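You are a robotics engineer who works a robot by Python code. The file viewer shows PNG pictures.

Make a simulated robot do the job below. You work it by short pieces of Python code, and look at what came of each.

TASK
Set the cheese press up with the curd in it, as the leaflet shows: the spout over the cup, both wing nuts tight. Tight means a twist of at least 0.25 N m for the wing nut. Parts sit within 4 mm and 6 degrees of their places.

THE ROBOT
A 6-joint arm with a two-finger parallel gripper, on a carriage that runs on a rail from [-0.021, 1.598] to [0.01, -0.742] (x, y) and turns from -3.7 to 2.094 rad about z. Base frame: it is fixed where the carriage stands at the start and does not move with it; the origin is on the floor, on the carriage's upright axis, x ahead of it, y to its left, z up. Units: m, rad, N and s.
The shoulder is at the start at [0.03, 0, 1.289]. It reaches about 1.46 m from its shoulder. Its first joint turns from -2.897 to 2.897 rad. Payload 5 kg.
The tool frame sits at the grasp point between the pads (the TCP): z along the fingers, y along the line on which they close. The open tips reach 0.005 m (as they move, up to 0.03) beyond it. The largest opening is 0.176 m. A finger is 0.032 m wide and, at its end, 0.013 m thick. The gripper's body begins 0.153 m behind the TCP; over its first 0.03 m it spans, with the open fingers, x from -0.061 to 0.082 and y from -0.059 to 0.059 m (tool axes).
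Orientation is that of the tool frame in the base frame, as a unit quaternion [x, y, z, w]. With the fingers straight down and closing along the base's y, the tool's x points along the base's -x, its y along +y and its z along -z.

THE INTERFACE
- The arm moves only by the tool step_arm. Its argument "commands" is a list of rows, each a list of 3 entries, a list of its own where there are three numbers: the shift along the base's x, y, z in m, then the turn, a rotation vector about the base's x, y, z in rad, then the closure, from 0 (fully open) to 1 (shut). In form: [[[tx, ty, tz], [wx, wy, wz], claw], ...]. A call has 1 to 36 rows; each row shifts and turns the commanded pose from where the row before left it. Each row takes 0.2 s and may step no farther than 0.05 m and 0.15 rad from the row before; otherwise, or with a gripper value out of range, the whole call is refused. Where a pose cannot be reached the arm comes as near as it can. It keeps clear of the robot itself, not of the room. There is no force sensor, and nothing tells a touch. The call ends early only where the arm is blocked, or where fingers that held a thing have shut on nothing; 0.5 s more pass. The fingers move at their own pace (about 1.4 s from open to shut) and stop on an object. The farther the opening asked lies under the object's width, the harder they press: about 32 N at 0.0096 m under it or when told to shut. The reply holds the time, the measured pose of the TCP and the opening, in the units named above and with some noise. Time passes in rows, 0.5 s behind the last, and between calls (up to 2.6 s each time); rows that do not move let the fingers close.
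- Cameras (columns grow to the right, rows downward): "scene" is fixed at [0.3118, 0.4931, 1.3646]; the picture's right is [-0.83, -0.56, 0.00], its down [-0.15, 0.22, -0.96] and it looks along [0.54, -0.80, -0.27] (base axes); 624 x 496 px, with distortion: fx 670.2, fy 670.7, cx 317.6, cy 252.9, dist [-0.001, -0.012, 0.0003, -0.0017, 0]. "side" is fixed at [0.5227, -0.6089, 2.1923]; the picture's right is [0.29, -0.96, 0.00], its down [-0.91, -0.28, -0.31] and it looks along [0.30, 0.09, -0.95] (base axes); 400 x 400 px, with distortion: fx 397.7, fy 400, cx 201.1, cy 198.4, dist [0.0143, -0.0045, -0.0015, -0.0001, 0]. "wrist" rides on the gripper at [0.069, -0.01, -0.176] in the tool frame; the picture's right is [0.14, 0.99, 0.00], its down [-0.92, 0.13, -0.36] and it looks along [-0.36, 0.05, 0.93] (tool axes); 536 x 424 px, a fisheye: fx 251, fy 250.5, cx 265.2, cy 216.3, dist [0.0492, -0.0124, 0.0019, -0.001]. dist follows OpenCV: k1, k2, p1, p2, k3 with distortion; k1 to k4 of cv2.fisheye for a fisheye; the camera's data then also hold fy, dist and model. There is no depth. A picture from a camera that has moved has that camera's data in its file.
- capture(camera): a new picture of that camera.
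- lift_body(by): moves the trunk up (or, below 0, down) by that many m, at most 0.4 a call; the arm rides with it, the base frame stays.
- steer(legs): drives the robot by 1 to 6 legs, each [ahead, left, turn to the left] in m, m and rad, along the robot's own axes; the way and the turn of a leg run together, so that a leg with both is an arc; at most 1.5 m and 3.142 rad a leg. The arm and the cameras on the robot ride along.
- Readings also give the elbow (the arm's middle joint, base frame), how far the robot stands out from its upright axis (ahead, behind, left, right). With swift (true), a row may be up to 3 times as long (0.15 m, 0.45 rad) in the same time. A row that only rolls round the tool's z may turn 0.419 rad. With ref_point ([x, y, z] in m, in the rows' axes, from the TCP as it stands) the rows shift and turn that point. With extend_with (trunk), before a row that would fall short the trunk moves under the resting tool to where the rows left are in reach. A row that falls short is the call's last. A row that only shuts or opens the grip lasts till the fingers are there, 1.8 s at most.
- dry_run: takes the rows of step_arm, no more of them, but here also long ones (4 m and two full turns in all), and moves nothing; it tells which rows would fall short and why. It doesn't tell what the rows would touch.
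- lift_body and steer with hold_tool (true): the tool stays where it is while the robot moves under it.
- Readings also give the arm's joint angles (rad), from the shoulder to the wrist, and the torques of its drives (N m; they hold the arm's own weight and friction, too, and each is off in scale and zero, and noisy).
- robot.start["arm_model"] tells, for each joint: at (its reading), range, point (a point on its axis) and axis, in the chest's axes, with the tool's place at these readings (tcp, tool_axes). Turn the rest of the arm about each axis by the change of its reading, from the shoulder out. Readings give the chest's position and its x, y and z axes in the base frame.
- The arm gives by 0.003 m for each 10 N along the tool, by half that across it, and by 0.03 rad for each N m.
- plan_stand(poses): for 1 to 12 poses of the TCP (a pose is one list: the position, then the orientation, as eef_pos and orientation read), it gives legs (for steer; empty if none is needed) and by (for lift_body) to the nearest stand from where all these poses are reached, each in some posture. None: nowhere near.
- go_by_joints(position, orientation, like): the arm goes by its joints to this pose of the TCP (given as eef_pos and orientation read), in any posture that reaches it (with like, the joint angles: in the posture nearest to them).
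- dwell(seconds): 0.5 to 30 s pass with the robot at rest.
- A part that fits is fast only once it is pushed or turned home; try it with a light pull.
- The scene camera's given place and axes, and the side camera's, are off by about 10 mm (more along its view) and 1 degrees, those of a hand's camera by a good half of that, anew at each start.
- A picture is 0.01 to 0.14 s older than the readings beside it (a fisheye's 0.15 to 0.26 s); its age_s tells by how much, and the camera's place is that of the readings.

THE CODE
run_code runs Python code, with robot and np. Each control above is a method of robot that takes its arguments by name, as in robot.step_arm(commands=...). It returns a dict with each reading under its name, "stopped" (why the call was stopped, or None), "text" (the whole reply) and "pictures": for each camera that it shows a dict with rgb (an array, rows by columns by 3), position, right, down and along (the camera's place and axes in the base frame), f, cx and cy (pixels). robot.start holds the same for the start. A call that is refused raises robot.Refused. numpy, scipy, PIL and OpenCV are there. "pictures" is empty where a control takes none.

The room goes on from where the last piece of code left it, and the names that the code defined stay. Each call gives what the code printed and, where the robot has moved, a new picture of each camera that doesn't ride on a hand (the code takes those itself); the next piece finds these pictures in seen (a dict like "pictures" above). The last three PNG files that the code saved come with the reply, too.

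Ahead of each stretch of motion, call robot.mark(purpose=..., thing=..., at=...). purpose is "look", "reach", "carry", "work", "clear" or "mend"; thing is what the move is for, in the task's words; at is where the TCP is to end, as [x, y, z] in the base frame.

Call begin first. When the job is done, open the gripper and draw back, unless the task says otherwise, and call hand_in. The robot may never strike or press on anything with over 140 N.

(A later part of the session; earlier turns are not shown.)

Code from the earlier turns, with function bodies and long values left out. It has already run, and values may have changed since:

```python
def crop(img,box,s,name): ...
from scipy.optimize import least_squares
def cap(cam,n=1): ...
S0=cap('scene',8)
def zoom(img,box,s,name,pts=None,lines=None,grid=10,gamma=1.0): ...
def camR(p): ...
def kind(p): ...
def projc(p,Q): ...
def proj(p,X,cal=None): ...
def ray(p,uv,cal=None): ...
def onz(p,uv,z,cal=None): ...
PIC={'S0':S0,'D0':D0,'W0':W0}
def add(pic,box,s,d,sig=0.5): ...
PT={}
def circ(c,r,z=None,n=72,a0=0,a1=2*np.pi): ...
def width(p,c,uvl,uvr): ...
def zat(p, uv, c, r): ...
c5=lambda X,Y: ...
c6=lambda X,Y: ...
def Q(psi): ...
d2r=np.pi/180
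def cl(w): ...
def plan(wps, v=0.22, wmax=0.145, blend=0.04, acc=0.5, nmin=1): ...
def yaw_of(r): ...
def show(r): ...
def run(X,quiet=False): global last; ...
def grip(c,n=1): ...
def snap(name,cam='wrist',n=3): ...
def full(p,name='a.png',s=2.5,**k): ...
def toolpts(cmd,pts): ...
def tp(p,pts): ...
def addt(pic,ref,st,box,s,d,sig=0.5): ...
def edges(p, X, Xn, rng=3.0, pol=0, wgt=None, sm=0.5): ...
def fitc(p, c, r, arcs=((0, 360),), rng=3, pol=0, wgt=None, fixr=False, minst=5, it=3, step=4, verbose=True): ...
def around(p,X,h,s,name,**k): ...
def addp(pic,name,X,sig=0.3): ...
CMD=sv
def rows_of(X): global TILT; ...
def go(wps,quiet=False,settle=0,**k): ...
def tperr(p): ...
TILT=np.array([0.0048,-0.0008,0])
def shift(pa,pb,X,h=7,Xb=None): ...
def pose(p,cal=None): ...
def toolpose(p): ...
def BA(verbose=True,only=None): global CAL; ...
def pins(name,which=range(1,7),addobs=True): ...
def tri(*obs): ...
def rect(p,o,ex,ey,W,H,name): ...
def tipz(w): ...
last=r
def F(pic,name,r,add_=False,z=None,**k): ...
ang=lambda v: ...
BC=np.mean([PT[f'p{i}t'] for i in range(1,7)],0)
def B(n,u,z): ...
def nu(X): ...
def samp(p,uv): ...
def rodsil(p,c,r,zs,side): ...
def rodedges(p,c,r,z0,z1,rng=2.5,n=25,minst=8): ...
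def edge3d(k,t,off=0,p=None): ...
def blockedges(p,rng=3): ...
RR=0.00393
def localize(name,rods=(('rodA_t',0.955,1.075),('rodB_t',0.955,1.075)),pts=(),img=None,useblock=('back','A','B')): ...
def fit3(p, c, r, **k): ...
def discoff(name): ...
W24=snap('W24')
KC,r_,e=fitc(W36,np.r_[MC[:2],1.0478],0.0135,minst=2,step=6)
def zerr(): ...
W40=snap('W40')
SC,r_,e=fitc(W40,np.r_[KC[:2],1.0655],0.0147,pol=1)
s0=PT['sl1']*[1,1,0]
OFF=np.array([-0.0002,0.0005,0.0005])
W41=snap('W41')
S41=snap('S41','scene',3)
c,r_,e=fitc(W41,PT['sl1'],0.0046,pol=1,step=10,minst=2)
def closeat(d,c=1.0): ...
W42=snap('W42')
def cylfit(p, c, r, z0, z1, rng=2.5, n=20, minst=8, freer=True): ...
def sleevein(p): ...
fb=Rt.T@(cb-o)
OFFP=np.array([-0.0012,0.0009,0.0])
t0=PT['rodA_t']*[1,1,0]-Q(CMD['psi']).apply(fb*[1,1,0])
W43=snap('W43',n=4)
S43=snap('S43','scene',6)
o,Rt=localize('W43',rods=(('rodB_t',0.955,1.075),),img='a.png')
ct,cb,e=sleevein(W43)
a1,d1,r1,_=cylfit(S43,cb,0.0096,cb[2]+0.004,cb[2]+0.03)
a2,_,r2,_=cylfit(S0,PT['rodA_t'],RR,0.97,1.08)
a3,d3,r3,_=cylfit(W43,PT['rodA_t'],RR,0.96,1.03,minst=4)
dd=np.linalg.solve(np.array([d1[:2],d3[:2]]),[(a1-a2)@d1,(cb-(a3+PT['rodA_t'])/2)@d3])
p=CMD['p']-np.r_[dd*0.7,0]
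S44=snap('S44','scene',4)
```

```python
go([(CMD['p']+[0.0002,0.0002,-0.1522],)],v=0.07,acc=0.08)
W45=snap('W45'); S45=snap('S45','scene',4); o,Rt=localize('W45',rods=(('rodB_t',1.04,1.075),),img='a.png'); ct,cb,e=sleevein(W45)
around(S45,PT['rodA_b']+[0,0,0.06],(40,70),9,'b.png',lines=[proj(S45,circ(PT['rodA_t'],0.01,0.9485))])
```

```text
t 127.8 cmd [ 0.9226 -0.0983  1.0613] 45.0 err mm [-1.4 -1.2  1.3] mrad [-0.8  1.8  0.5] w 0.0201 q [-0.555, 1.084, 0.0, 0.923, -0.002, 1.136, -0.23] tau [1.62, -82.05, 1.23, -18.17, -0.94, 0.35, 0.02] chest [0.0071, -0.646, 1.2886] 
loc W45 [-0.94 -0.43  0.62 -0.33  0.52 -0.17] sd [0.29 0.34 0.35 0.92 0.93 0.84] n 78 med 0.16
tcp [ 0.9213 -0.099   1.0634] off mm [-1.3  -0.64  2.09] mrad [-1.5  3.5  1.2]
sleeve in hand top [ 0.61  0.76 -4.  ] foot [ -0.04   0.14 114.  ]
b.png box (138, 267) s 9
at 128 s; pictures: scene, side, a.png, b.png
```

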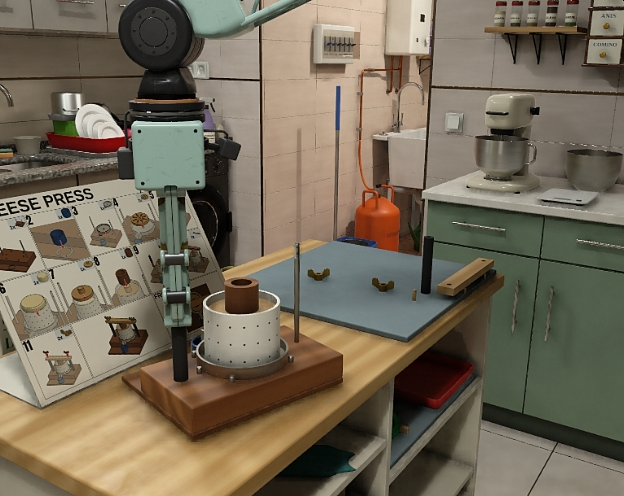

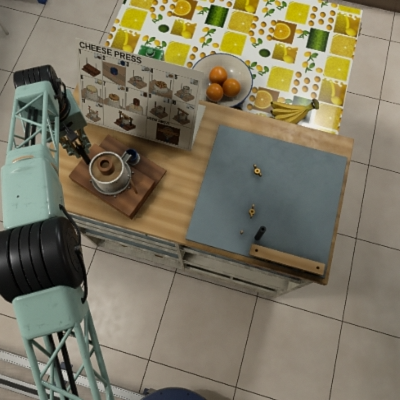

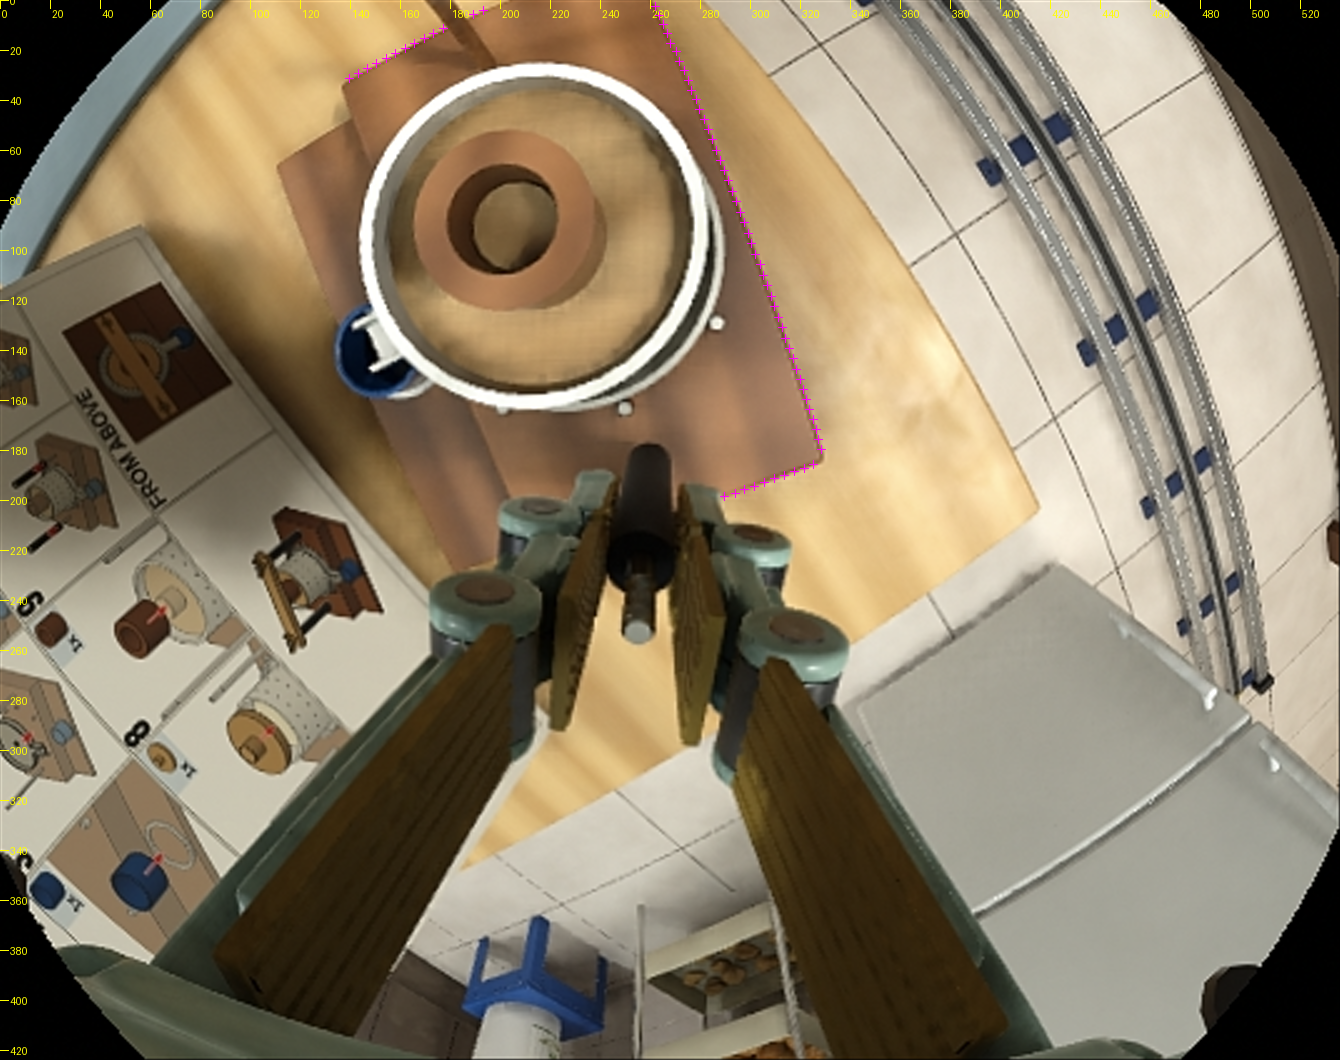

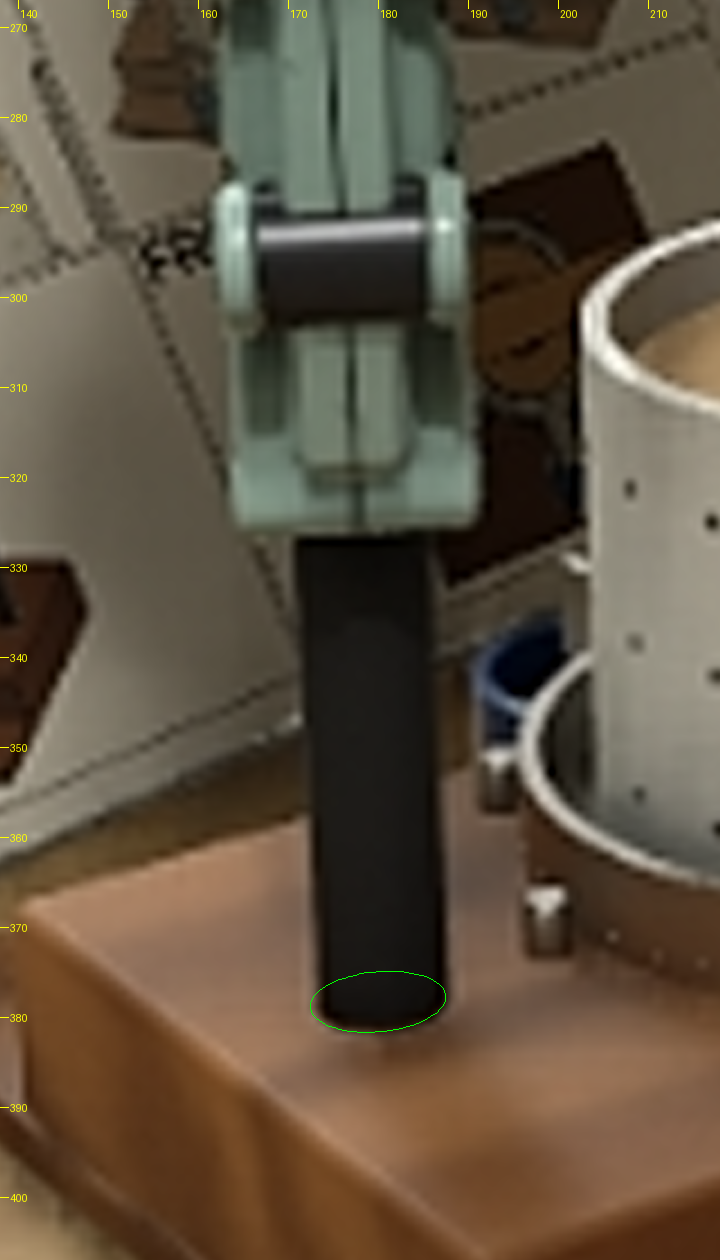

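```python
robot.mark(purpose='clear',thing='first sleeve',at=[0.921,-0.097,1.16])
grip(cl(0.038))
c,r_,e=fitc(W41,PT['sl2']+[0,0.0015,0],0.0046,pol=1,step=10,minst=2); s0=c*[1,1,0]+[0.0001,-0.0002,0]
robot.mark(purpose='reach',thing='second sleeve',at=[float(s0[0]),float(s0[1]),1.024])
go([(CMD['p']*[1,1,0]+[0,0,1.17],),((0.865,-0.45,1.17),),(s0+[0,0,1.12],),(s0+[0,0,1.024],)],v=0.22,acc=0.3,blend=[0.025,0.05,0.04])
grip(1.0)
W46=snap('W46'); S46=snap('S46','scene',6); o,Rt=tperr(W46)
for n in ['rodA_t','rodB_t','rodB_b','bA0','bB0']: print(n,shift(S0,S46,PT[n],h=5))
ct,cb,e=sleevein(W46); fb=Rt.T@(cb-o)
OFFP=np.array([-0.0009,0.0008,0.0]); t0=PT['rodB_t']*[1,1,0]-Q(CMD['psi']).apply(fb*[1,1,0])
robot.mark(purpose='carry',thing='second sleeve',at=[0.8655,-0.2901,1.063])
go([(CMD['p']*[1,1,0]+[0,0,1.10],),((0.858,-0.48,1.255),),(t0+[0,0,1.255]-OFFP,),(t0+[0,0,1.2235]-OFFP,)],v=0.18,acc=0.22,blend=[0.04,0.06,0.02],settle=2)
W47=snap('W47',n=4); S47=snap('S47','scene',6)
o,Rt=localize('W47',rods=(),img='a.png')
ct,cb,e=sleevein(W47); print((cb-PT['rodB_t'])*1000)
a1,d1,r1,_=cylfit(S47,cb,0.0096,cb[2]+0.004,cb[2]+0.03); a2,_,r2,_=cylfit(S46,PT['rodB_t'],RR,0.97,1.08)
print((a1-cb)@d1*1000,r1,(a2-PT['rodB_t'])@d1*1000,r2,'sleeve-rod',(a1-a2)@d1*1000,d1)
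a3,d3,r3,_=cylfit(W47,PT['rodB_t'],RR,0.96,1.03,minst=4); print('wrist',(cb-a3)@d3*1000,(cb-PT['rodB_t'])@d3*1000,d3,r3)
dd=np.linalg.solve(np.array([d1[:2],d3[:2]]),[(a1-a2)@d1,(cb-(a3+PT['rodB_t'])/2)@d3]); print(dd*1000)
around(W47,cb,45,11,'c.png',pts=e,lines=[proj(W47,circ(PT['rodB_b'],0.004)),proj(W47,circ(PT['rodB_t'],0.004))])
around(S47,PT['rodB_t']+[0,0,0.02],(30,45),14,'b.png',lines=[proj(S47,circ(cb,0.0096)),proj(S47,circ(PT['rodB_t'],0.004))])
```

```text
t 128.6 cmd [ 0.9226 -0.0983  1.0613] 45.0 err mm [-0.5 -1.  -0.9] mrad [-0.8  1.8  0.5] w 0.038 q [-0.553, 1.084, 0.0, 0.923, -0.002, 1.136, -0.232] tau [-1.89, -82.81, 1.26, -19.01, -0.13, 0.14, 0.04] chest [0.0073, -0.6461, 1.2886] 
circle [ 0.8449 -0.7153  0.0046] z 1.0274 n 36 / 36 med px 0.1
t 133.7 cmd [ 0.845  -0.7155  1.024 ] 45.0 err mm [ 0.4 -1.  -1.1] mrad [-0.8  1.8  0.5] w 0.038 q [0.087, 0.799, 0.0, 1.712, -0.005, 0.632, -0.869] tau [-1.87, -66.83, 1.74, -12.76, -0.14, 0.12, 0.06] chest [0.0071, -0.6461, 1.2886] 
t 134.4 cmd [ 0.845  -0.7155  1.024 ] 45.0 err mm [ 0.6 -0.9 -1.3] mrad [-0.8  1.8  0.5] w 0.0199 q [0.086, 0.799, 0.0, 1.712, -0.005, 0.632, -0.869] tau [-1.27, -67.16, 1.75, -13.2, 0.04, -0.12, 0.04] chest [0.0073, -0.6461, 1.2886] 
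tcp [ 0.8441 -0.7166  1.0238] off mm [-0.93 -1.11 -0.18] mrad [-1.7  2.1  3.1]
rodA_t (array([-0.02, -0.  ], dtype=float32), 0.999)
rodB_t (array([-0.01, -0.08], dtype=float32), 0.997)
rodB_b (array([-0.01, -0.07], dtype=float32), 0.99)
bA0 (array([-0.01,  0.3 ], dtype=float32), 0.995)
bB0 (array([-0.02, -0.02], dtype=float32), 1.0)
sleeve in hand top [-0.61 -0.35 -4.  ] foot [ -0.38   0.8  114.  ]
t 138.9 cmd [ 0.8667 -0.2917  1.2235] 45.0 err mm [-1.8  0.1 -2. ] mrad [-0.8  1.8  0.5] w 0.0199 q [-0.405, 0.731, 0.0, 1.344, -0.002, 1.07, -0.382] tau [-2.01, -70.21, 1.5, -18.13, -0.14, 0.04, 0.06] chest [0.0072, -0.646, 1.2886] 
loc W47 [ 0.64 -0.18 -0.07 -0.13 -0.45 -0.03] sd [0.47 0.78 0.8  0.99 0.89 0.94] n 52 med 0.32
tcp [ 0.8654 -0.2927  1.2232] off mm [-1.37 -0.97 -0.31] mrad [-3.1  1.6  2.2]
sleeve in hand top [-0.63 -0.34 -4.  ] foot [ -0.43   0.81 114.  ]
[-0.62721173 -2.09040224  3.96439274]
0.23599154894215457 0.009723242977060143 0.3948948433169066 0.004078141182108604 sleeve-rod -1.876832021547781 [0.81696056 0.57669355 0.        ]
wrist -0.5811024682554348 -0.8924101088545137 [-0.7565703   0.65391237  0.        ] 0.004101718290054406
[-0.82676602 -2.08324994]
c.png box (215, 140) s 11
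b.png box (266, 184) s 14
at 139 s; pictures: scene, side, a.png, c.png, b.png
```

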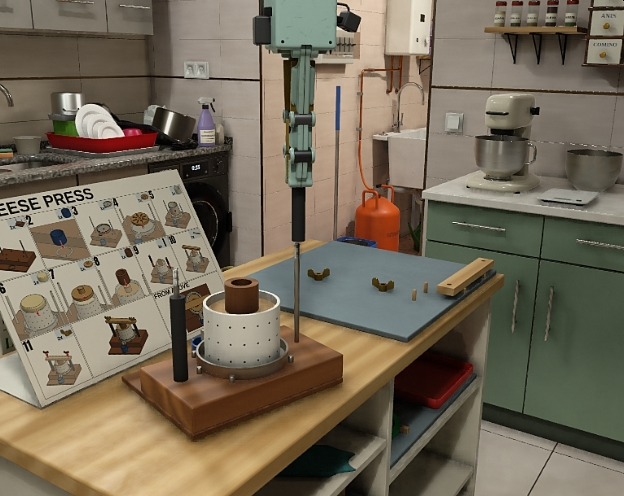

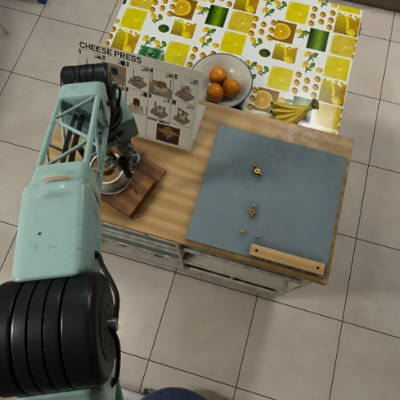

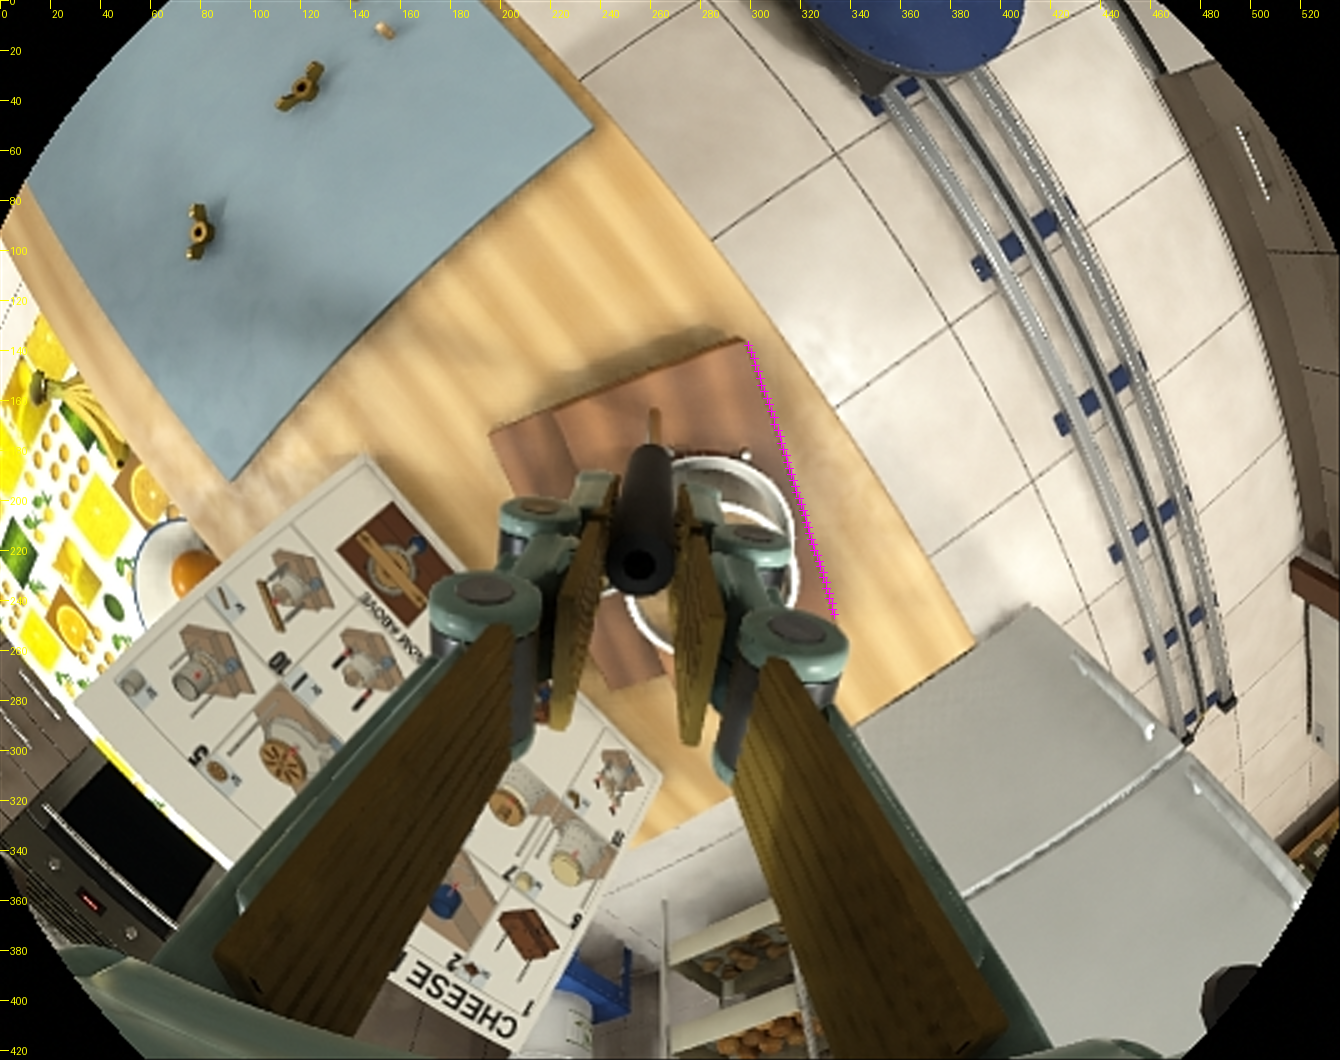

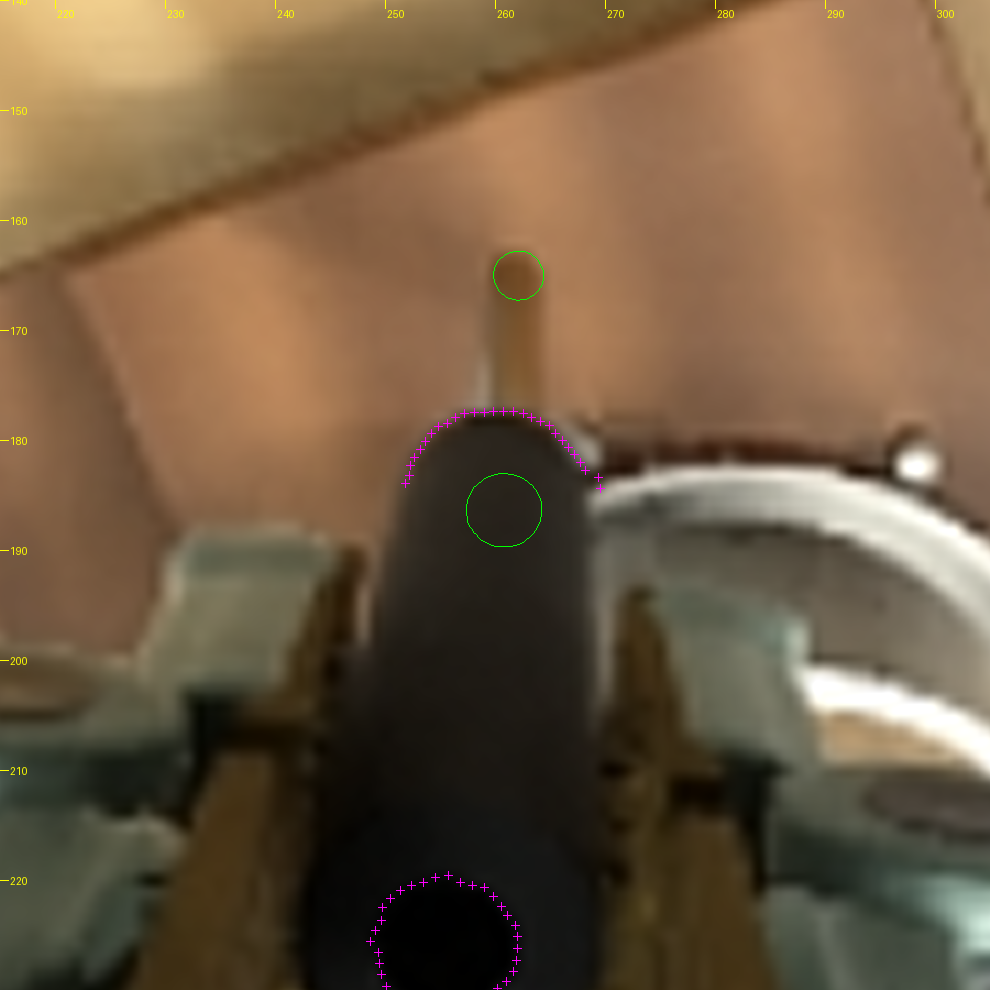

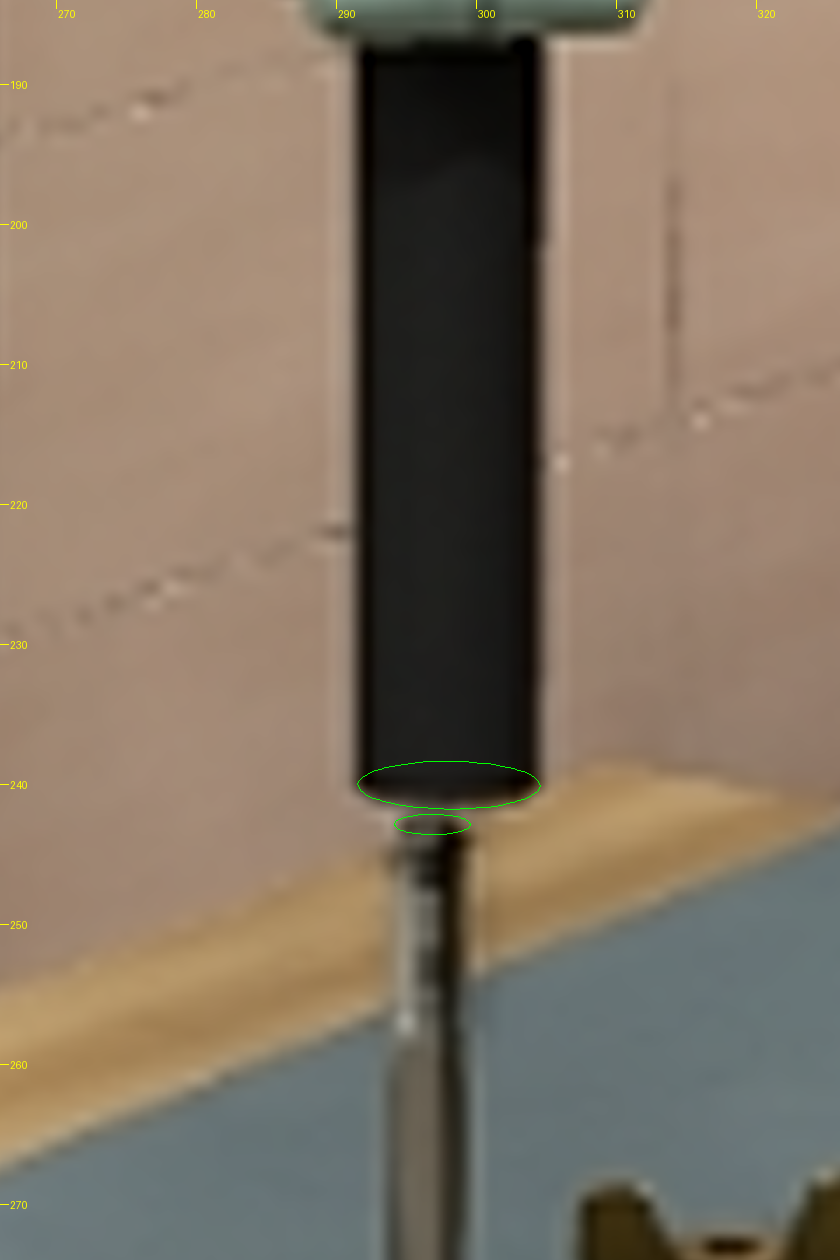

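```python
p=CMD['p']+[0.0006,0.0017,0]
go([(p+[0,0,-0.0015],),(p+[0,0,-0.009],)],v=0.012,acc=0.03,blend=0.001)
S48=snap('S48','scene',4)
a1,d1,r1,_=cylfit(S48,PT['rodB_t'],0.0096,1.105,1.13); print((a1-a2)@d1*1000)
around(S48,PT['rodB_t']+[0,0,0.02],(30,45),14,'b.png',lines=[proj(S48,circ(PT['rodB_t']+[0,0,-0.005],0.0096)),proj(S48,circ(PT['rodB_t'],0.004))])
```

```text
t 140.5 cmd [ 0.8673 -0.29    1.2145] 45.0 err mm [-1.3 -0.3  0.2] mrad [-0.8  1.8  0.5] w 0.0199 q [-0.405, 0.738, 0.0, 1.346, -0.002, 1.061, -0.38] tau [-1.69, -70.78, 1.56, -18.24, -0.17, 0.04, -0.01] chest [0.0073, -0.646, 1.2886] 
-0.3875483496608026
b.png box (266, 184) s 14
at 141 s; pictures: scene, side, b.png
```

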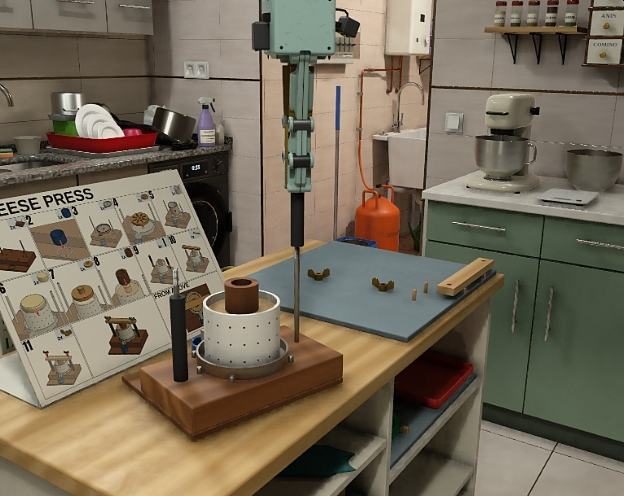

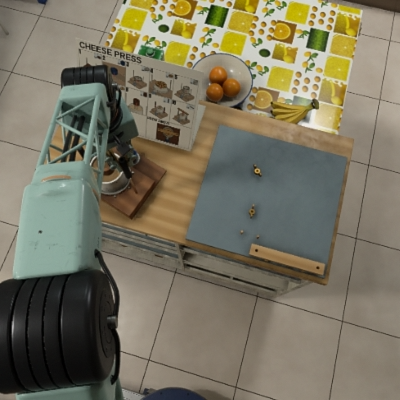

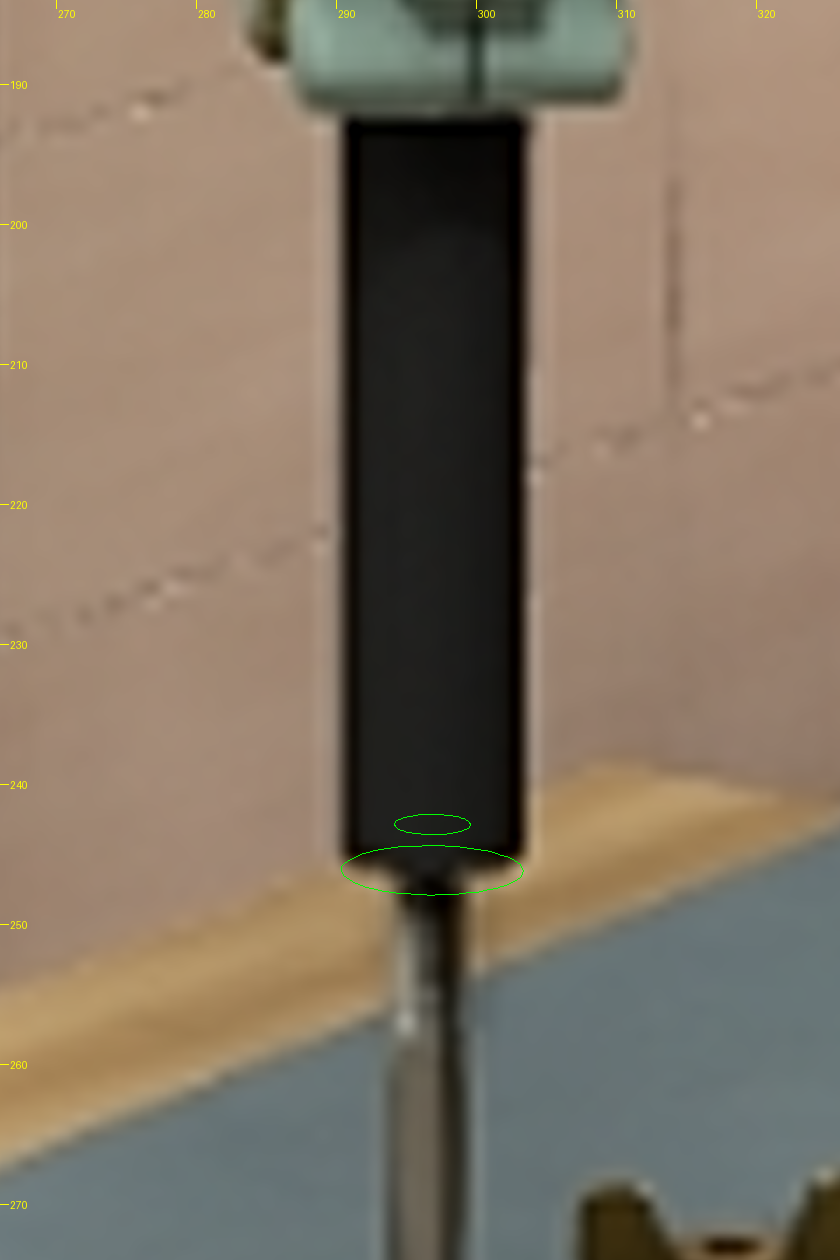

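```python
go([(np.r_[CMD['p'][:2]+[-0.0002,0.0005],1.0615],)],v=0.07,acc=0.08)
robot.mark(purpose='clear',thing='second sleeve',at=[0.8655,-0.29,1.16])
grip(cl(0.038))
hA,_,_=fitc(W41,PT['h1'],0.0047,pol=1,step=10); hB,_,_=fitc(W46,PT['h1'],0.0047,pol=1,step=10); hC,_,_=fitc(W24,PT['h2'],0.0047,pol=1,step=10)
b0=(PT['h1']+PT['h2'])/2*[1,1,0]; ya=ang(PT['h1']-PT['h2']); print(b0,ya)
robot.mark(purpose='reach',thing='cross bar',at=[float(b0[0]),float(b0[1]),0.953])
go([(CMD['p']*[1,1,0]+[0,0,1.17],),((0.845,-0.45,1.16),60,cl(0.045)),(b0+[0,0,1.06],ya,cl(0.056)),(b0+[0,0,0.975],)],v=0.22,acc=0.3,blend=[0.025,0.05,0.04],settle=1)
W49=snap('W49'); S49=snap('S49','scene',6); o,Rt=tperr(W49)
full(W49,pts=proj(W49,np.array(list(PT.values()))))
zoom(S49['rgb'],(160,230,320,400),7,'b.png',lines=[proj(S49,circ(PT[k],0.0098,z)) for k in('rodA_t','rodB_t') for z in (0.9485,1.0665)])
zoom(S0['rgb'],(425,245,505,305),16,'c.png',pts=proj(S0,np.array([PT['h1']+[sx*0.017,0.02,-dz] for sx in(-1,1) for dz in (0,0.016)])))
```

```text
t 144.0 cmd [ 0.8671 -0.2895  1.0615] 45.0 err mm [-1.7 -0.8  0.7] mrad [ 0.8 -1.8  0.5] w 0.0199 q [-0.407, 0.86, 0.0, 1.447, -0.002, 0.829, -0.379] tau [2.09, -72.83, 1.42, -16.62, -0.94, -0.14, 0.01] chest [0.0073, -0.6459, 1.2886] 
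t 144.7 cmd [ 0.8671 -0.2895  1.0615] 45.0 err mm [-1.1 -1.7 -1.4] mrad [ 0.8 -1.8  0.5] w 0.0381 q [-0.405, 0.862, 0.0, 1.447, -0.002, 0.829, -0.38] tau [-1.61, -73.12, 1.56, -15.84, -0.04, -0.07, 0.01] chest [0.0073, -0.6461, 1.2886] 
circle [ 0.797  -0.7211  0.0047] z 0.9355 n 36 / 36 med px 0.1
circle [ 0.7956 -0.7213  0.0048] z 0.9355 n 36 / 36 med px 0.09
circle [ 0.7993 -0.9217  0.0049] z 0.9354 n 36 / 36 med px 0.08
[ 0.79818639 -0.82197231  0.        ] 90.85863862349319
t 149.3 cmd [ 0.7982 -0.822   0.975 ] 90.9 err mm [-2. -3. -1.] mrad [1.4 1.4 2. ] w 0.0552 q [0.23, 0.829, 0.0, 1.801, 0.0, 0.515, -1.819] tau [-1.28, -67.22, 1.58, -10.87, 0.07, -0.01, -0.03] chest [0.0073, -0.6461, 1.2886] 
tcp [ 0.7964 -0.8251  0.9747] off mm [-1.76 -3.16 -0.26] mrad [0.3 1.2 3.2]
at 149 s; pictures: scene, side, a.png, b.png, c.png
```

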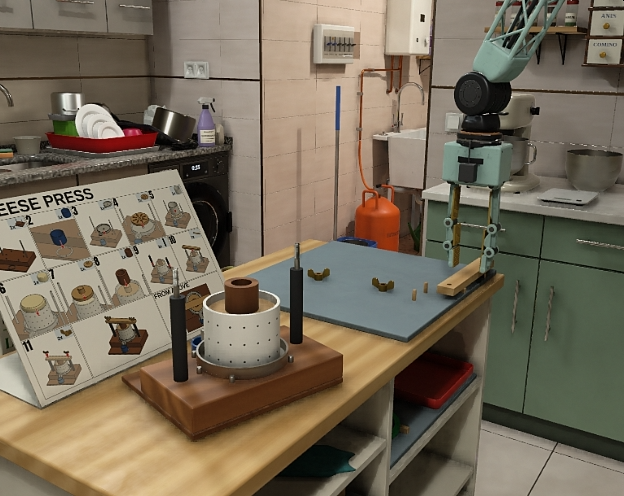

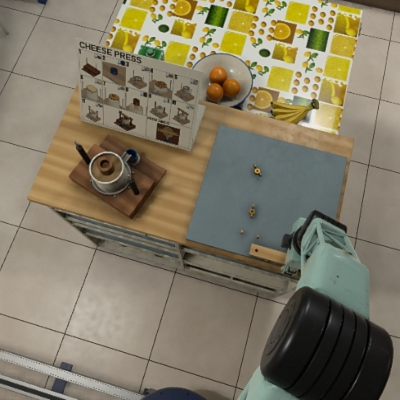

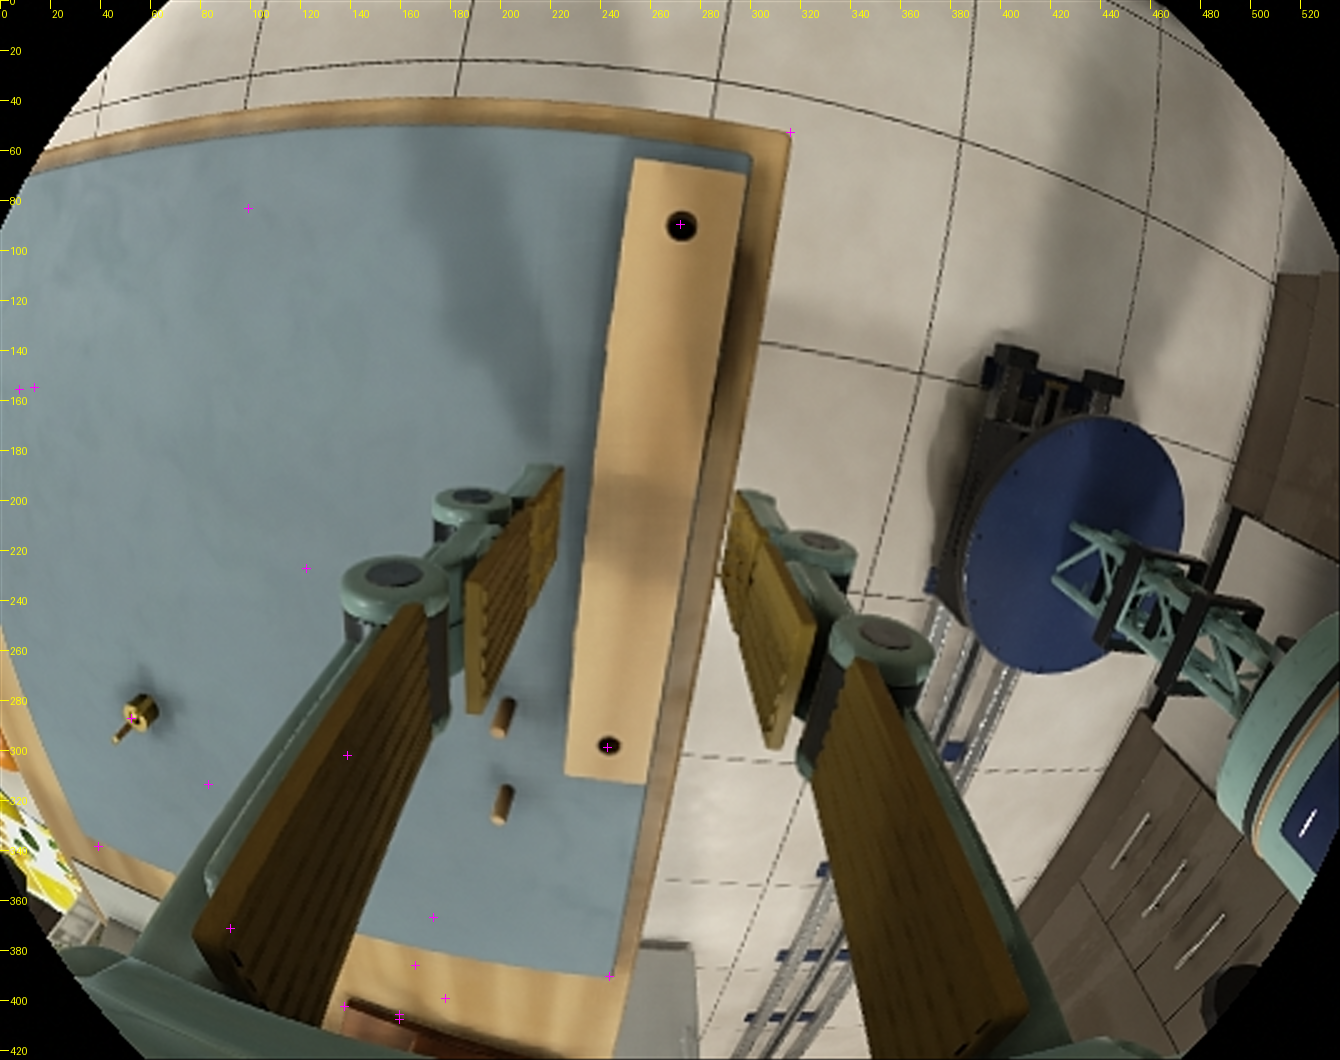

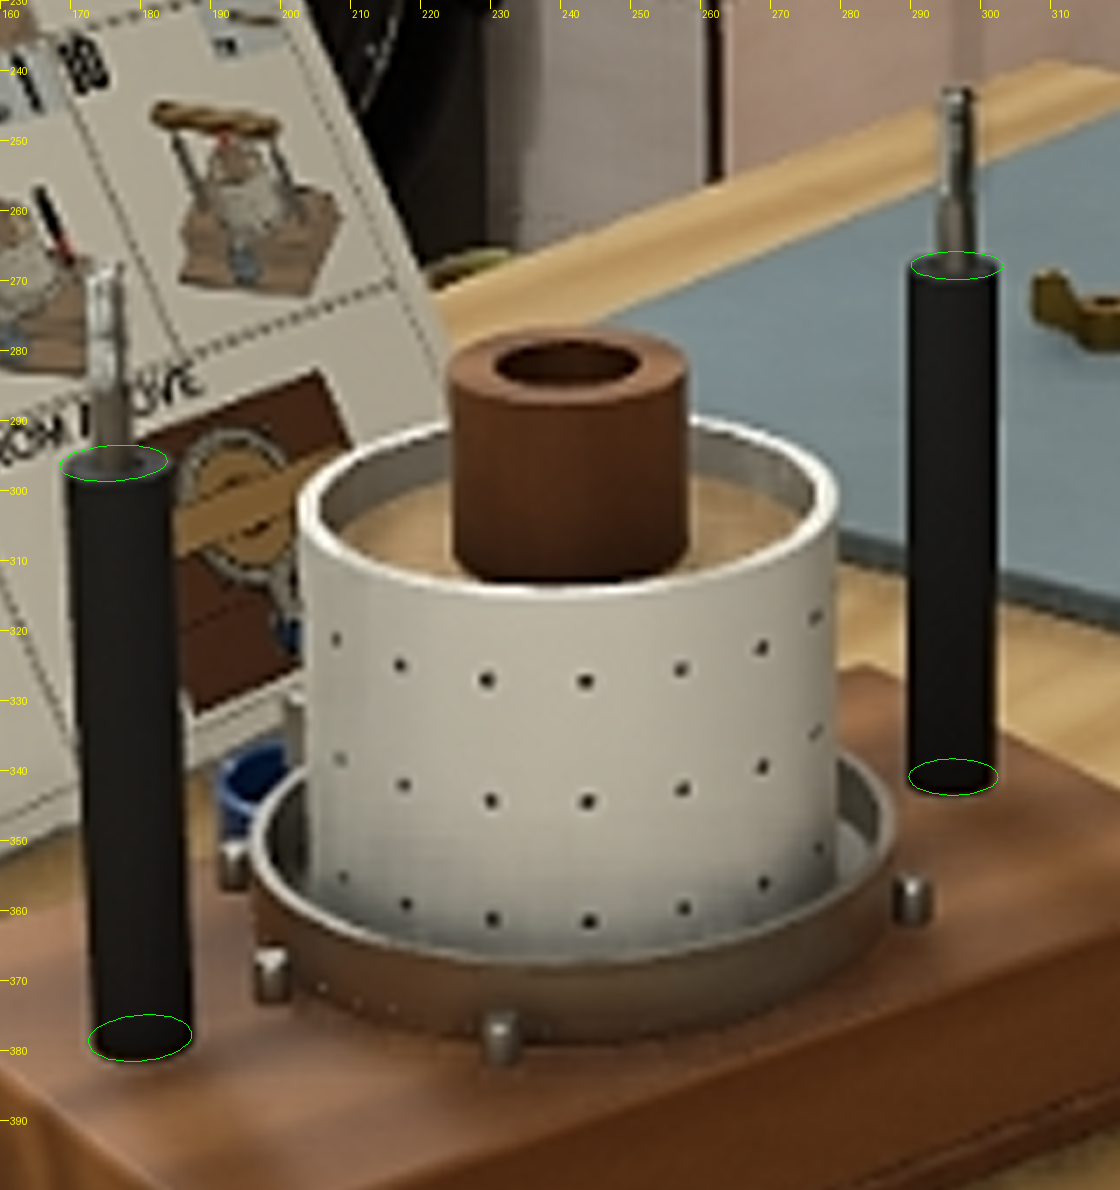

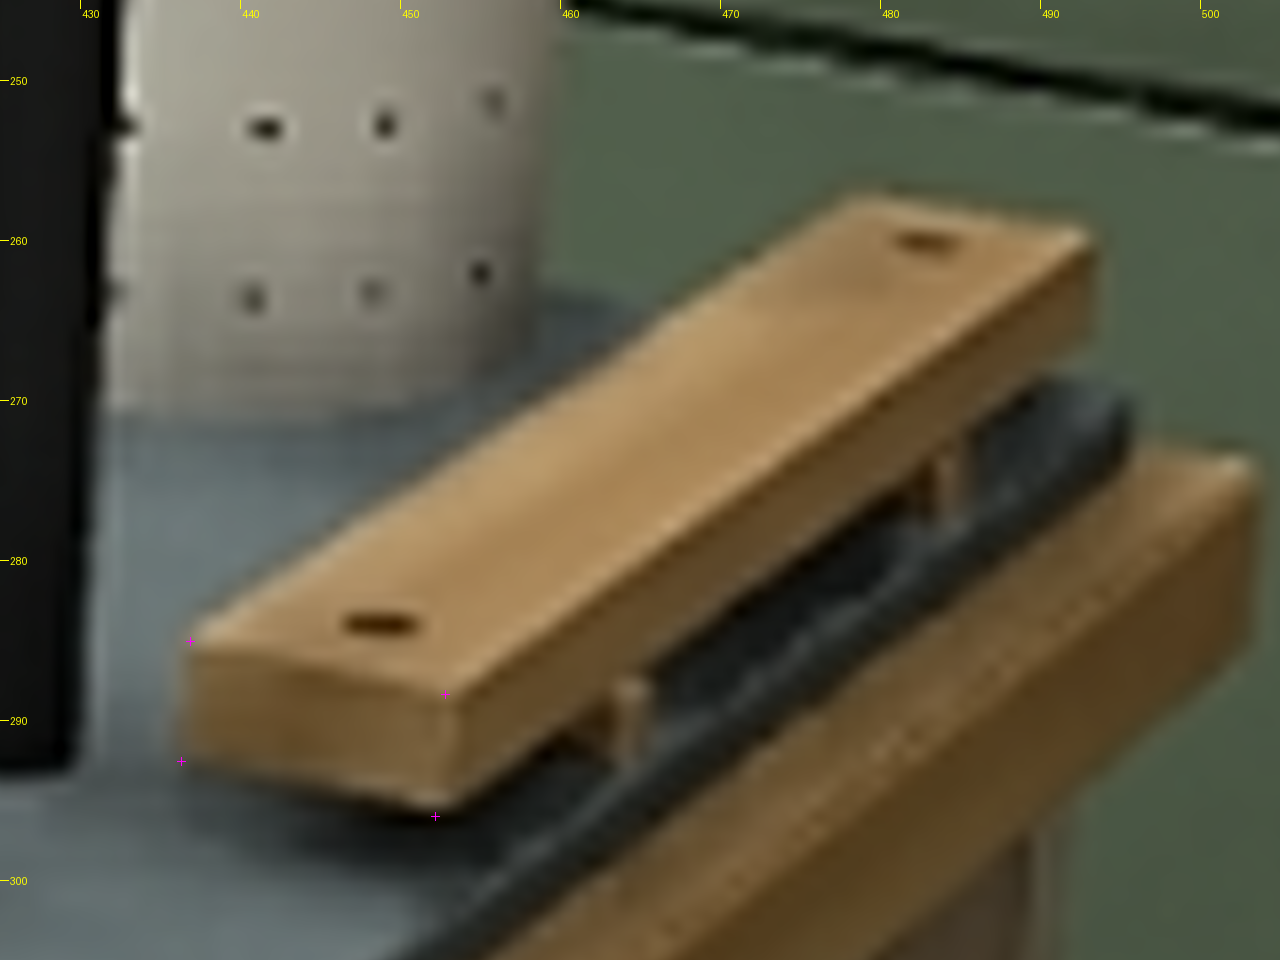

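```python
import inspect
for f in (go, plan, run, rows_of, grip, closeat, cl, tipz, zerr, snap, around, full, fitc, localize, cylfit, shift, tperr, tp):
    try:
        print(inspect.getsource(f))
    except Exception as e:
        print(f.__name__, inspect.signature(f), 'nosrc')
print(CMD, TILT)
print({k:(v if k not in('pictures','text') else None) for k,v in last.items()})
full(PIC['W49'],'a.png')
full(PIC['S49'],'b.png')
```

```text
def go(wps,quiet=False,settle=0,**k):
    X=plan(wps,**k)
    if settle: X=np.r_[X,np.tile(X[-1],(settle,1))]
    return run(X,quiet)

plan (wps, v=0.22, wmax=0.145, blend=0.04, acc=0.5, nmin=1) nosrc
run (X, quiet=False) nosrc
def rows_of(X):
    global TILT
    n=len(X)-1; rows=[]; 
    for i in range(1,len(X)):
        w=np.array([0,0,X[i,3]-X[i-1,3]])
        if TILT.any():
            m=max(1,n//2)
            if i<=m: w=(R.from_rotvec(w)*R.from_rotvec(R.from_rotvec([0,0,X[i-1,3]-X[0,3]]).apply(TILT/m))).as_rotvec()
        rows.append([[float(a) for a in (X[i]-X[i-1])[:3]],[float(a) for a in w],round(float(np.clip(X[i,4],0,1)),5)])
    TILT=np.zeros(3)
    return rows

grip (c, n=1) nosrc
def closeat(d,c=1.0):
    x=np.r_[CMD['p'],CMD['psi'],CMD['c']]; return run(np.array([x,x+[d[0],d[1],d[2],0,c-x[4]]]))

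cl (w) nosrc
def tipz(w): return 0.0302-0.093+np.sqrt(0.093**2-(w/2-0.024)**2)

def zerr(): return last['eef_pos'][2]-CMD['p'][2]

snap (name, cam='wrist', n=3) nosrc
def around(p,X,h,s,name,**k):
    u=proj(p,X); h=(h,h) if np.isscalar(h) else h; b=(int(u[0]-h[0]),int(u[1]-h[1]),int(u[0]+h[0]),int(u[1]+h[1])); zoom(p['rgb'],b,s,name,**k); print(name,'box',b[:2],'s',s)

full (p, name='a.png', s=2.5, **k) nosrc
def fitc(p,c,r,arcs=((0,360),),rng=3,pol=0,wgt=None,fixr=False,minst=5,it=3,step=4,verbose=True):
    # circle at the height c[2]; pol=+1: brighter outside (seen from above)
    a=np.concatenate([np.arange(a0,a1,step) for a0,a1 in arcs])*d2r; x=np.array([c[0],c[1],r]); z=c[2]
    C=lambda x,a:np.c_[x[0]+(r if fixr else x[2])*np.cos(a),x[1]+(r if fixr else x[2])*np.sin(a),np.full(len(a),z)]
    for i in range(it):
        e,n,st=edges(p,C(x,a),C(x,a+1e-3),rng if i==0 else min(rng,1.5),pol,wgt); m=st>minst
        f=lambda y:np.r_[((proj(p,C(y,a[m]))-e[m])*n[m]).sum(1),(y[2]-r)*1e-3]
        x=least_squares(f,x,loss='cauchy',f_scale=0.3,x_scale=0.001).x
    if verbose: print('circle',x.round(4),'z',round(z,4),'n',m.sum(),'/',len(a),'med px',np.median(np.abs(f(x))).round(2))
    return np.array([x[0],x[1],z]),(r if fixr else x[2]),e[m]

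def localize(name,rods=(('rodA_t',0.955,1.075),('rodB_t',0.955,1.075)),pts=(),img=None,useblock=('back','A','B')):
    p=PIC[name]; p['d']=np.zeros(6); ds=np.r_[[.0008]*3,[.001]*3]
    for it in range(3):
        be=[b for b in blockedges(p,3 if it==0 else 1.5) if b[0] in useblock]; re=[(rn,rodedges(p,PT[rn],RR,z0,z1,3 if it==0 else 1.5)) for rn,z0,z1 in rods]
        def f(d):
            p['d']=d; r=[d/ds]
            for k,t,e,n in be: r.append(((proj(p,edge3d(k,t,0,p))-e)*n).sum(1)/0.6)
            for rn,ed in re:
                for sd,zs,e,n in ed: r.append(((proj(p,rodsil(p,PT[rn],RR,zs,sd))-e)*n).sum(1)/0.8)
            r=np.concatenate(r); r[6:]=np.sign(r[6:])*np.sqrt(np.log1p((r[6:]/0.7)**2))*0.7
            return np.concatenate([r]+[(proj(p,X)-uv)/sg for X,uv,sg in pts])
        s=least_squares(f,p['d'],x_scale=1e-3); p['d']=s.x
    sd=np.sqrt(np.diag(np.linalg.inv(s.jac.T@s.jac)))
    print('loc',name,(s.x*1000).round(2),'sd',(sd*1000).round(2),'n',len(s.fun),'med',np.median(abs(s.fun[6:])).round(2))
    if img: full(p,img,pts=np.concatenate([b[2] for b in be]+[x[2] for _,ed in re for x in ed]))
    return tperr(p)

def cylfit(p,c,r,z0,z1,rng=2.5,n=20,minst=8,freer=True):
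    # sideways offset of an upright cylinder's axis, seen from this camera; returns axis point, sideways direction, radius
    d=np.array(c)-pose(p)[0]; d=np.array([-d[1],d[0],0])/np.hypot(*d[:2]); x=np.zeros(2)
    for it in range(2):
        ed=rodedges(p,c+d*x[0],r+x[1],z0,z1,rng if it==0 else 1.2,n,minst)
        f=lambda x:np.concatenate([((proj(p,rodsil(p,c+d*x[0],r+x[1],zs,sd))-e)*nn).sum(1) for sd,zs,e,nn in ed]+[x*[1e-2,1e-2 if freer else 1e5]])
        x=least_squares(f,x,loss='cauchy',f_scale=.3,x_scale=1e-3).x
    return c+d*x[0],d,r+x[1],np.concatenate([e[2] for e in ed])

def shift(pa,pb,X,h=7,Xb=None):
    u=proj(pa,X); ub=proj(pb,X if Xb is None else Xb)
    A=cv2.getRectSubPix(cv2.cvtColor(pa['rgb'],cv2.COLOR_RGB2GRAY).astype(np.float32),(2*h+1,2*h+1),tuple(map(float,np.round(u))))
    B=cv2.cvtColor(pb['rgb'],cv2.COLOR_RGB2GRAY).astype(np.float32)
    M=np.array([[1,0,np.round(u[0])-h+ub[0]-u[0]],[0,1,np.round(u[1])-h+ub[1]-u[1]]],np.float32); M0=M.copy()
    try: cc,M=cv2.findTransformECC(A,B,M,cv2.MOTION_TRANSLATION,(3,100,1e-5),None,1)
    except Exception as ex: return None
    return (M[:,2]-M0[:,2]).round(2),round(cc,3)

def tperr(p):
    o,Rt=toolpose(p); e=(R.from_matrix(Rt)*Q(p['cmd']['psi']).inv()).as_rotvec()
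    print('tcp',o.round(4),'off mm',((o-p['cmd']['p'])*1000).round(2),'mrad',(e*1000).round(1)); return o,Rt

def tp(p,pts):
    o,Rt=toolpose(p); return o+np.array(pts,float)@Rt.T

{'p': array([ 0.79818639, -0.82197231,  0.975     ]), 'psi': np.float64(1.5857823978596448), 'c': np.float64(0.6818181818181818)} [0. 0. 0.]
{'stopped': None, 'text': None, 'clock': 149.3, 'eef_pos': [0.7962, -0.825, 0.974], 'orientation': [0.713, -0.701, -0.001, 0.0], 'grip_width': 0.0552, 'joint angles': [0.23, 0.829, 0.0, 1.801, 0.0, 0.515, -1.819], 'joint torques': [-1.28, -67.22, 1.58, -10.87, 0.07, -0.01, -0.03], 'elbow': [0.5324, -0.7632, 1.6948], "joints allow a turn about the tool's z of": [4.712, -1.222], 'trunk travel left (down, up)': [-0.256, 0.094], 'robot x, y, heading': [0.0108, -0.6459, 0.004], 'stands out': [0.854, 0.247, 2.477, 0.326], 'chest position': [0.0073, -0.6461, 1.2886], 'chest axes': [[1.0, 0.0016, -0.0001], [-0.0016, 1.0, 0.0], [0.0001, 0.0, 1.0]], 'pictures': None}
at 149 s; pictures: a.png, b.png
```

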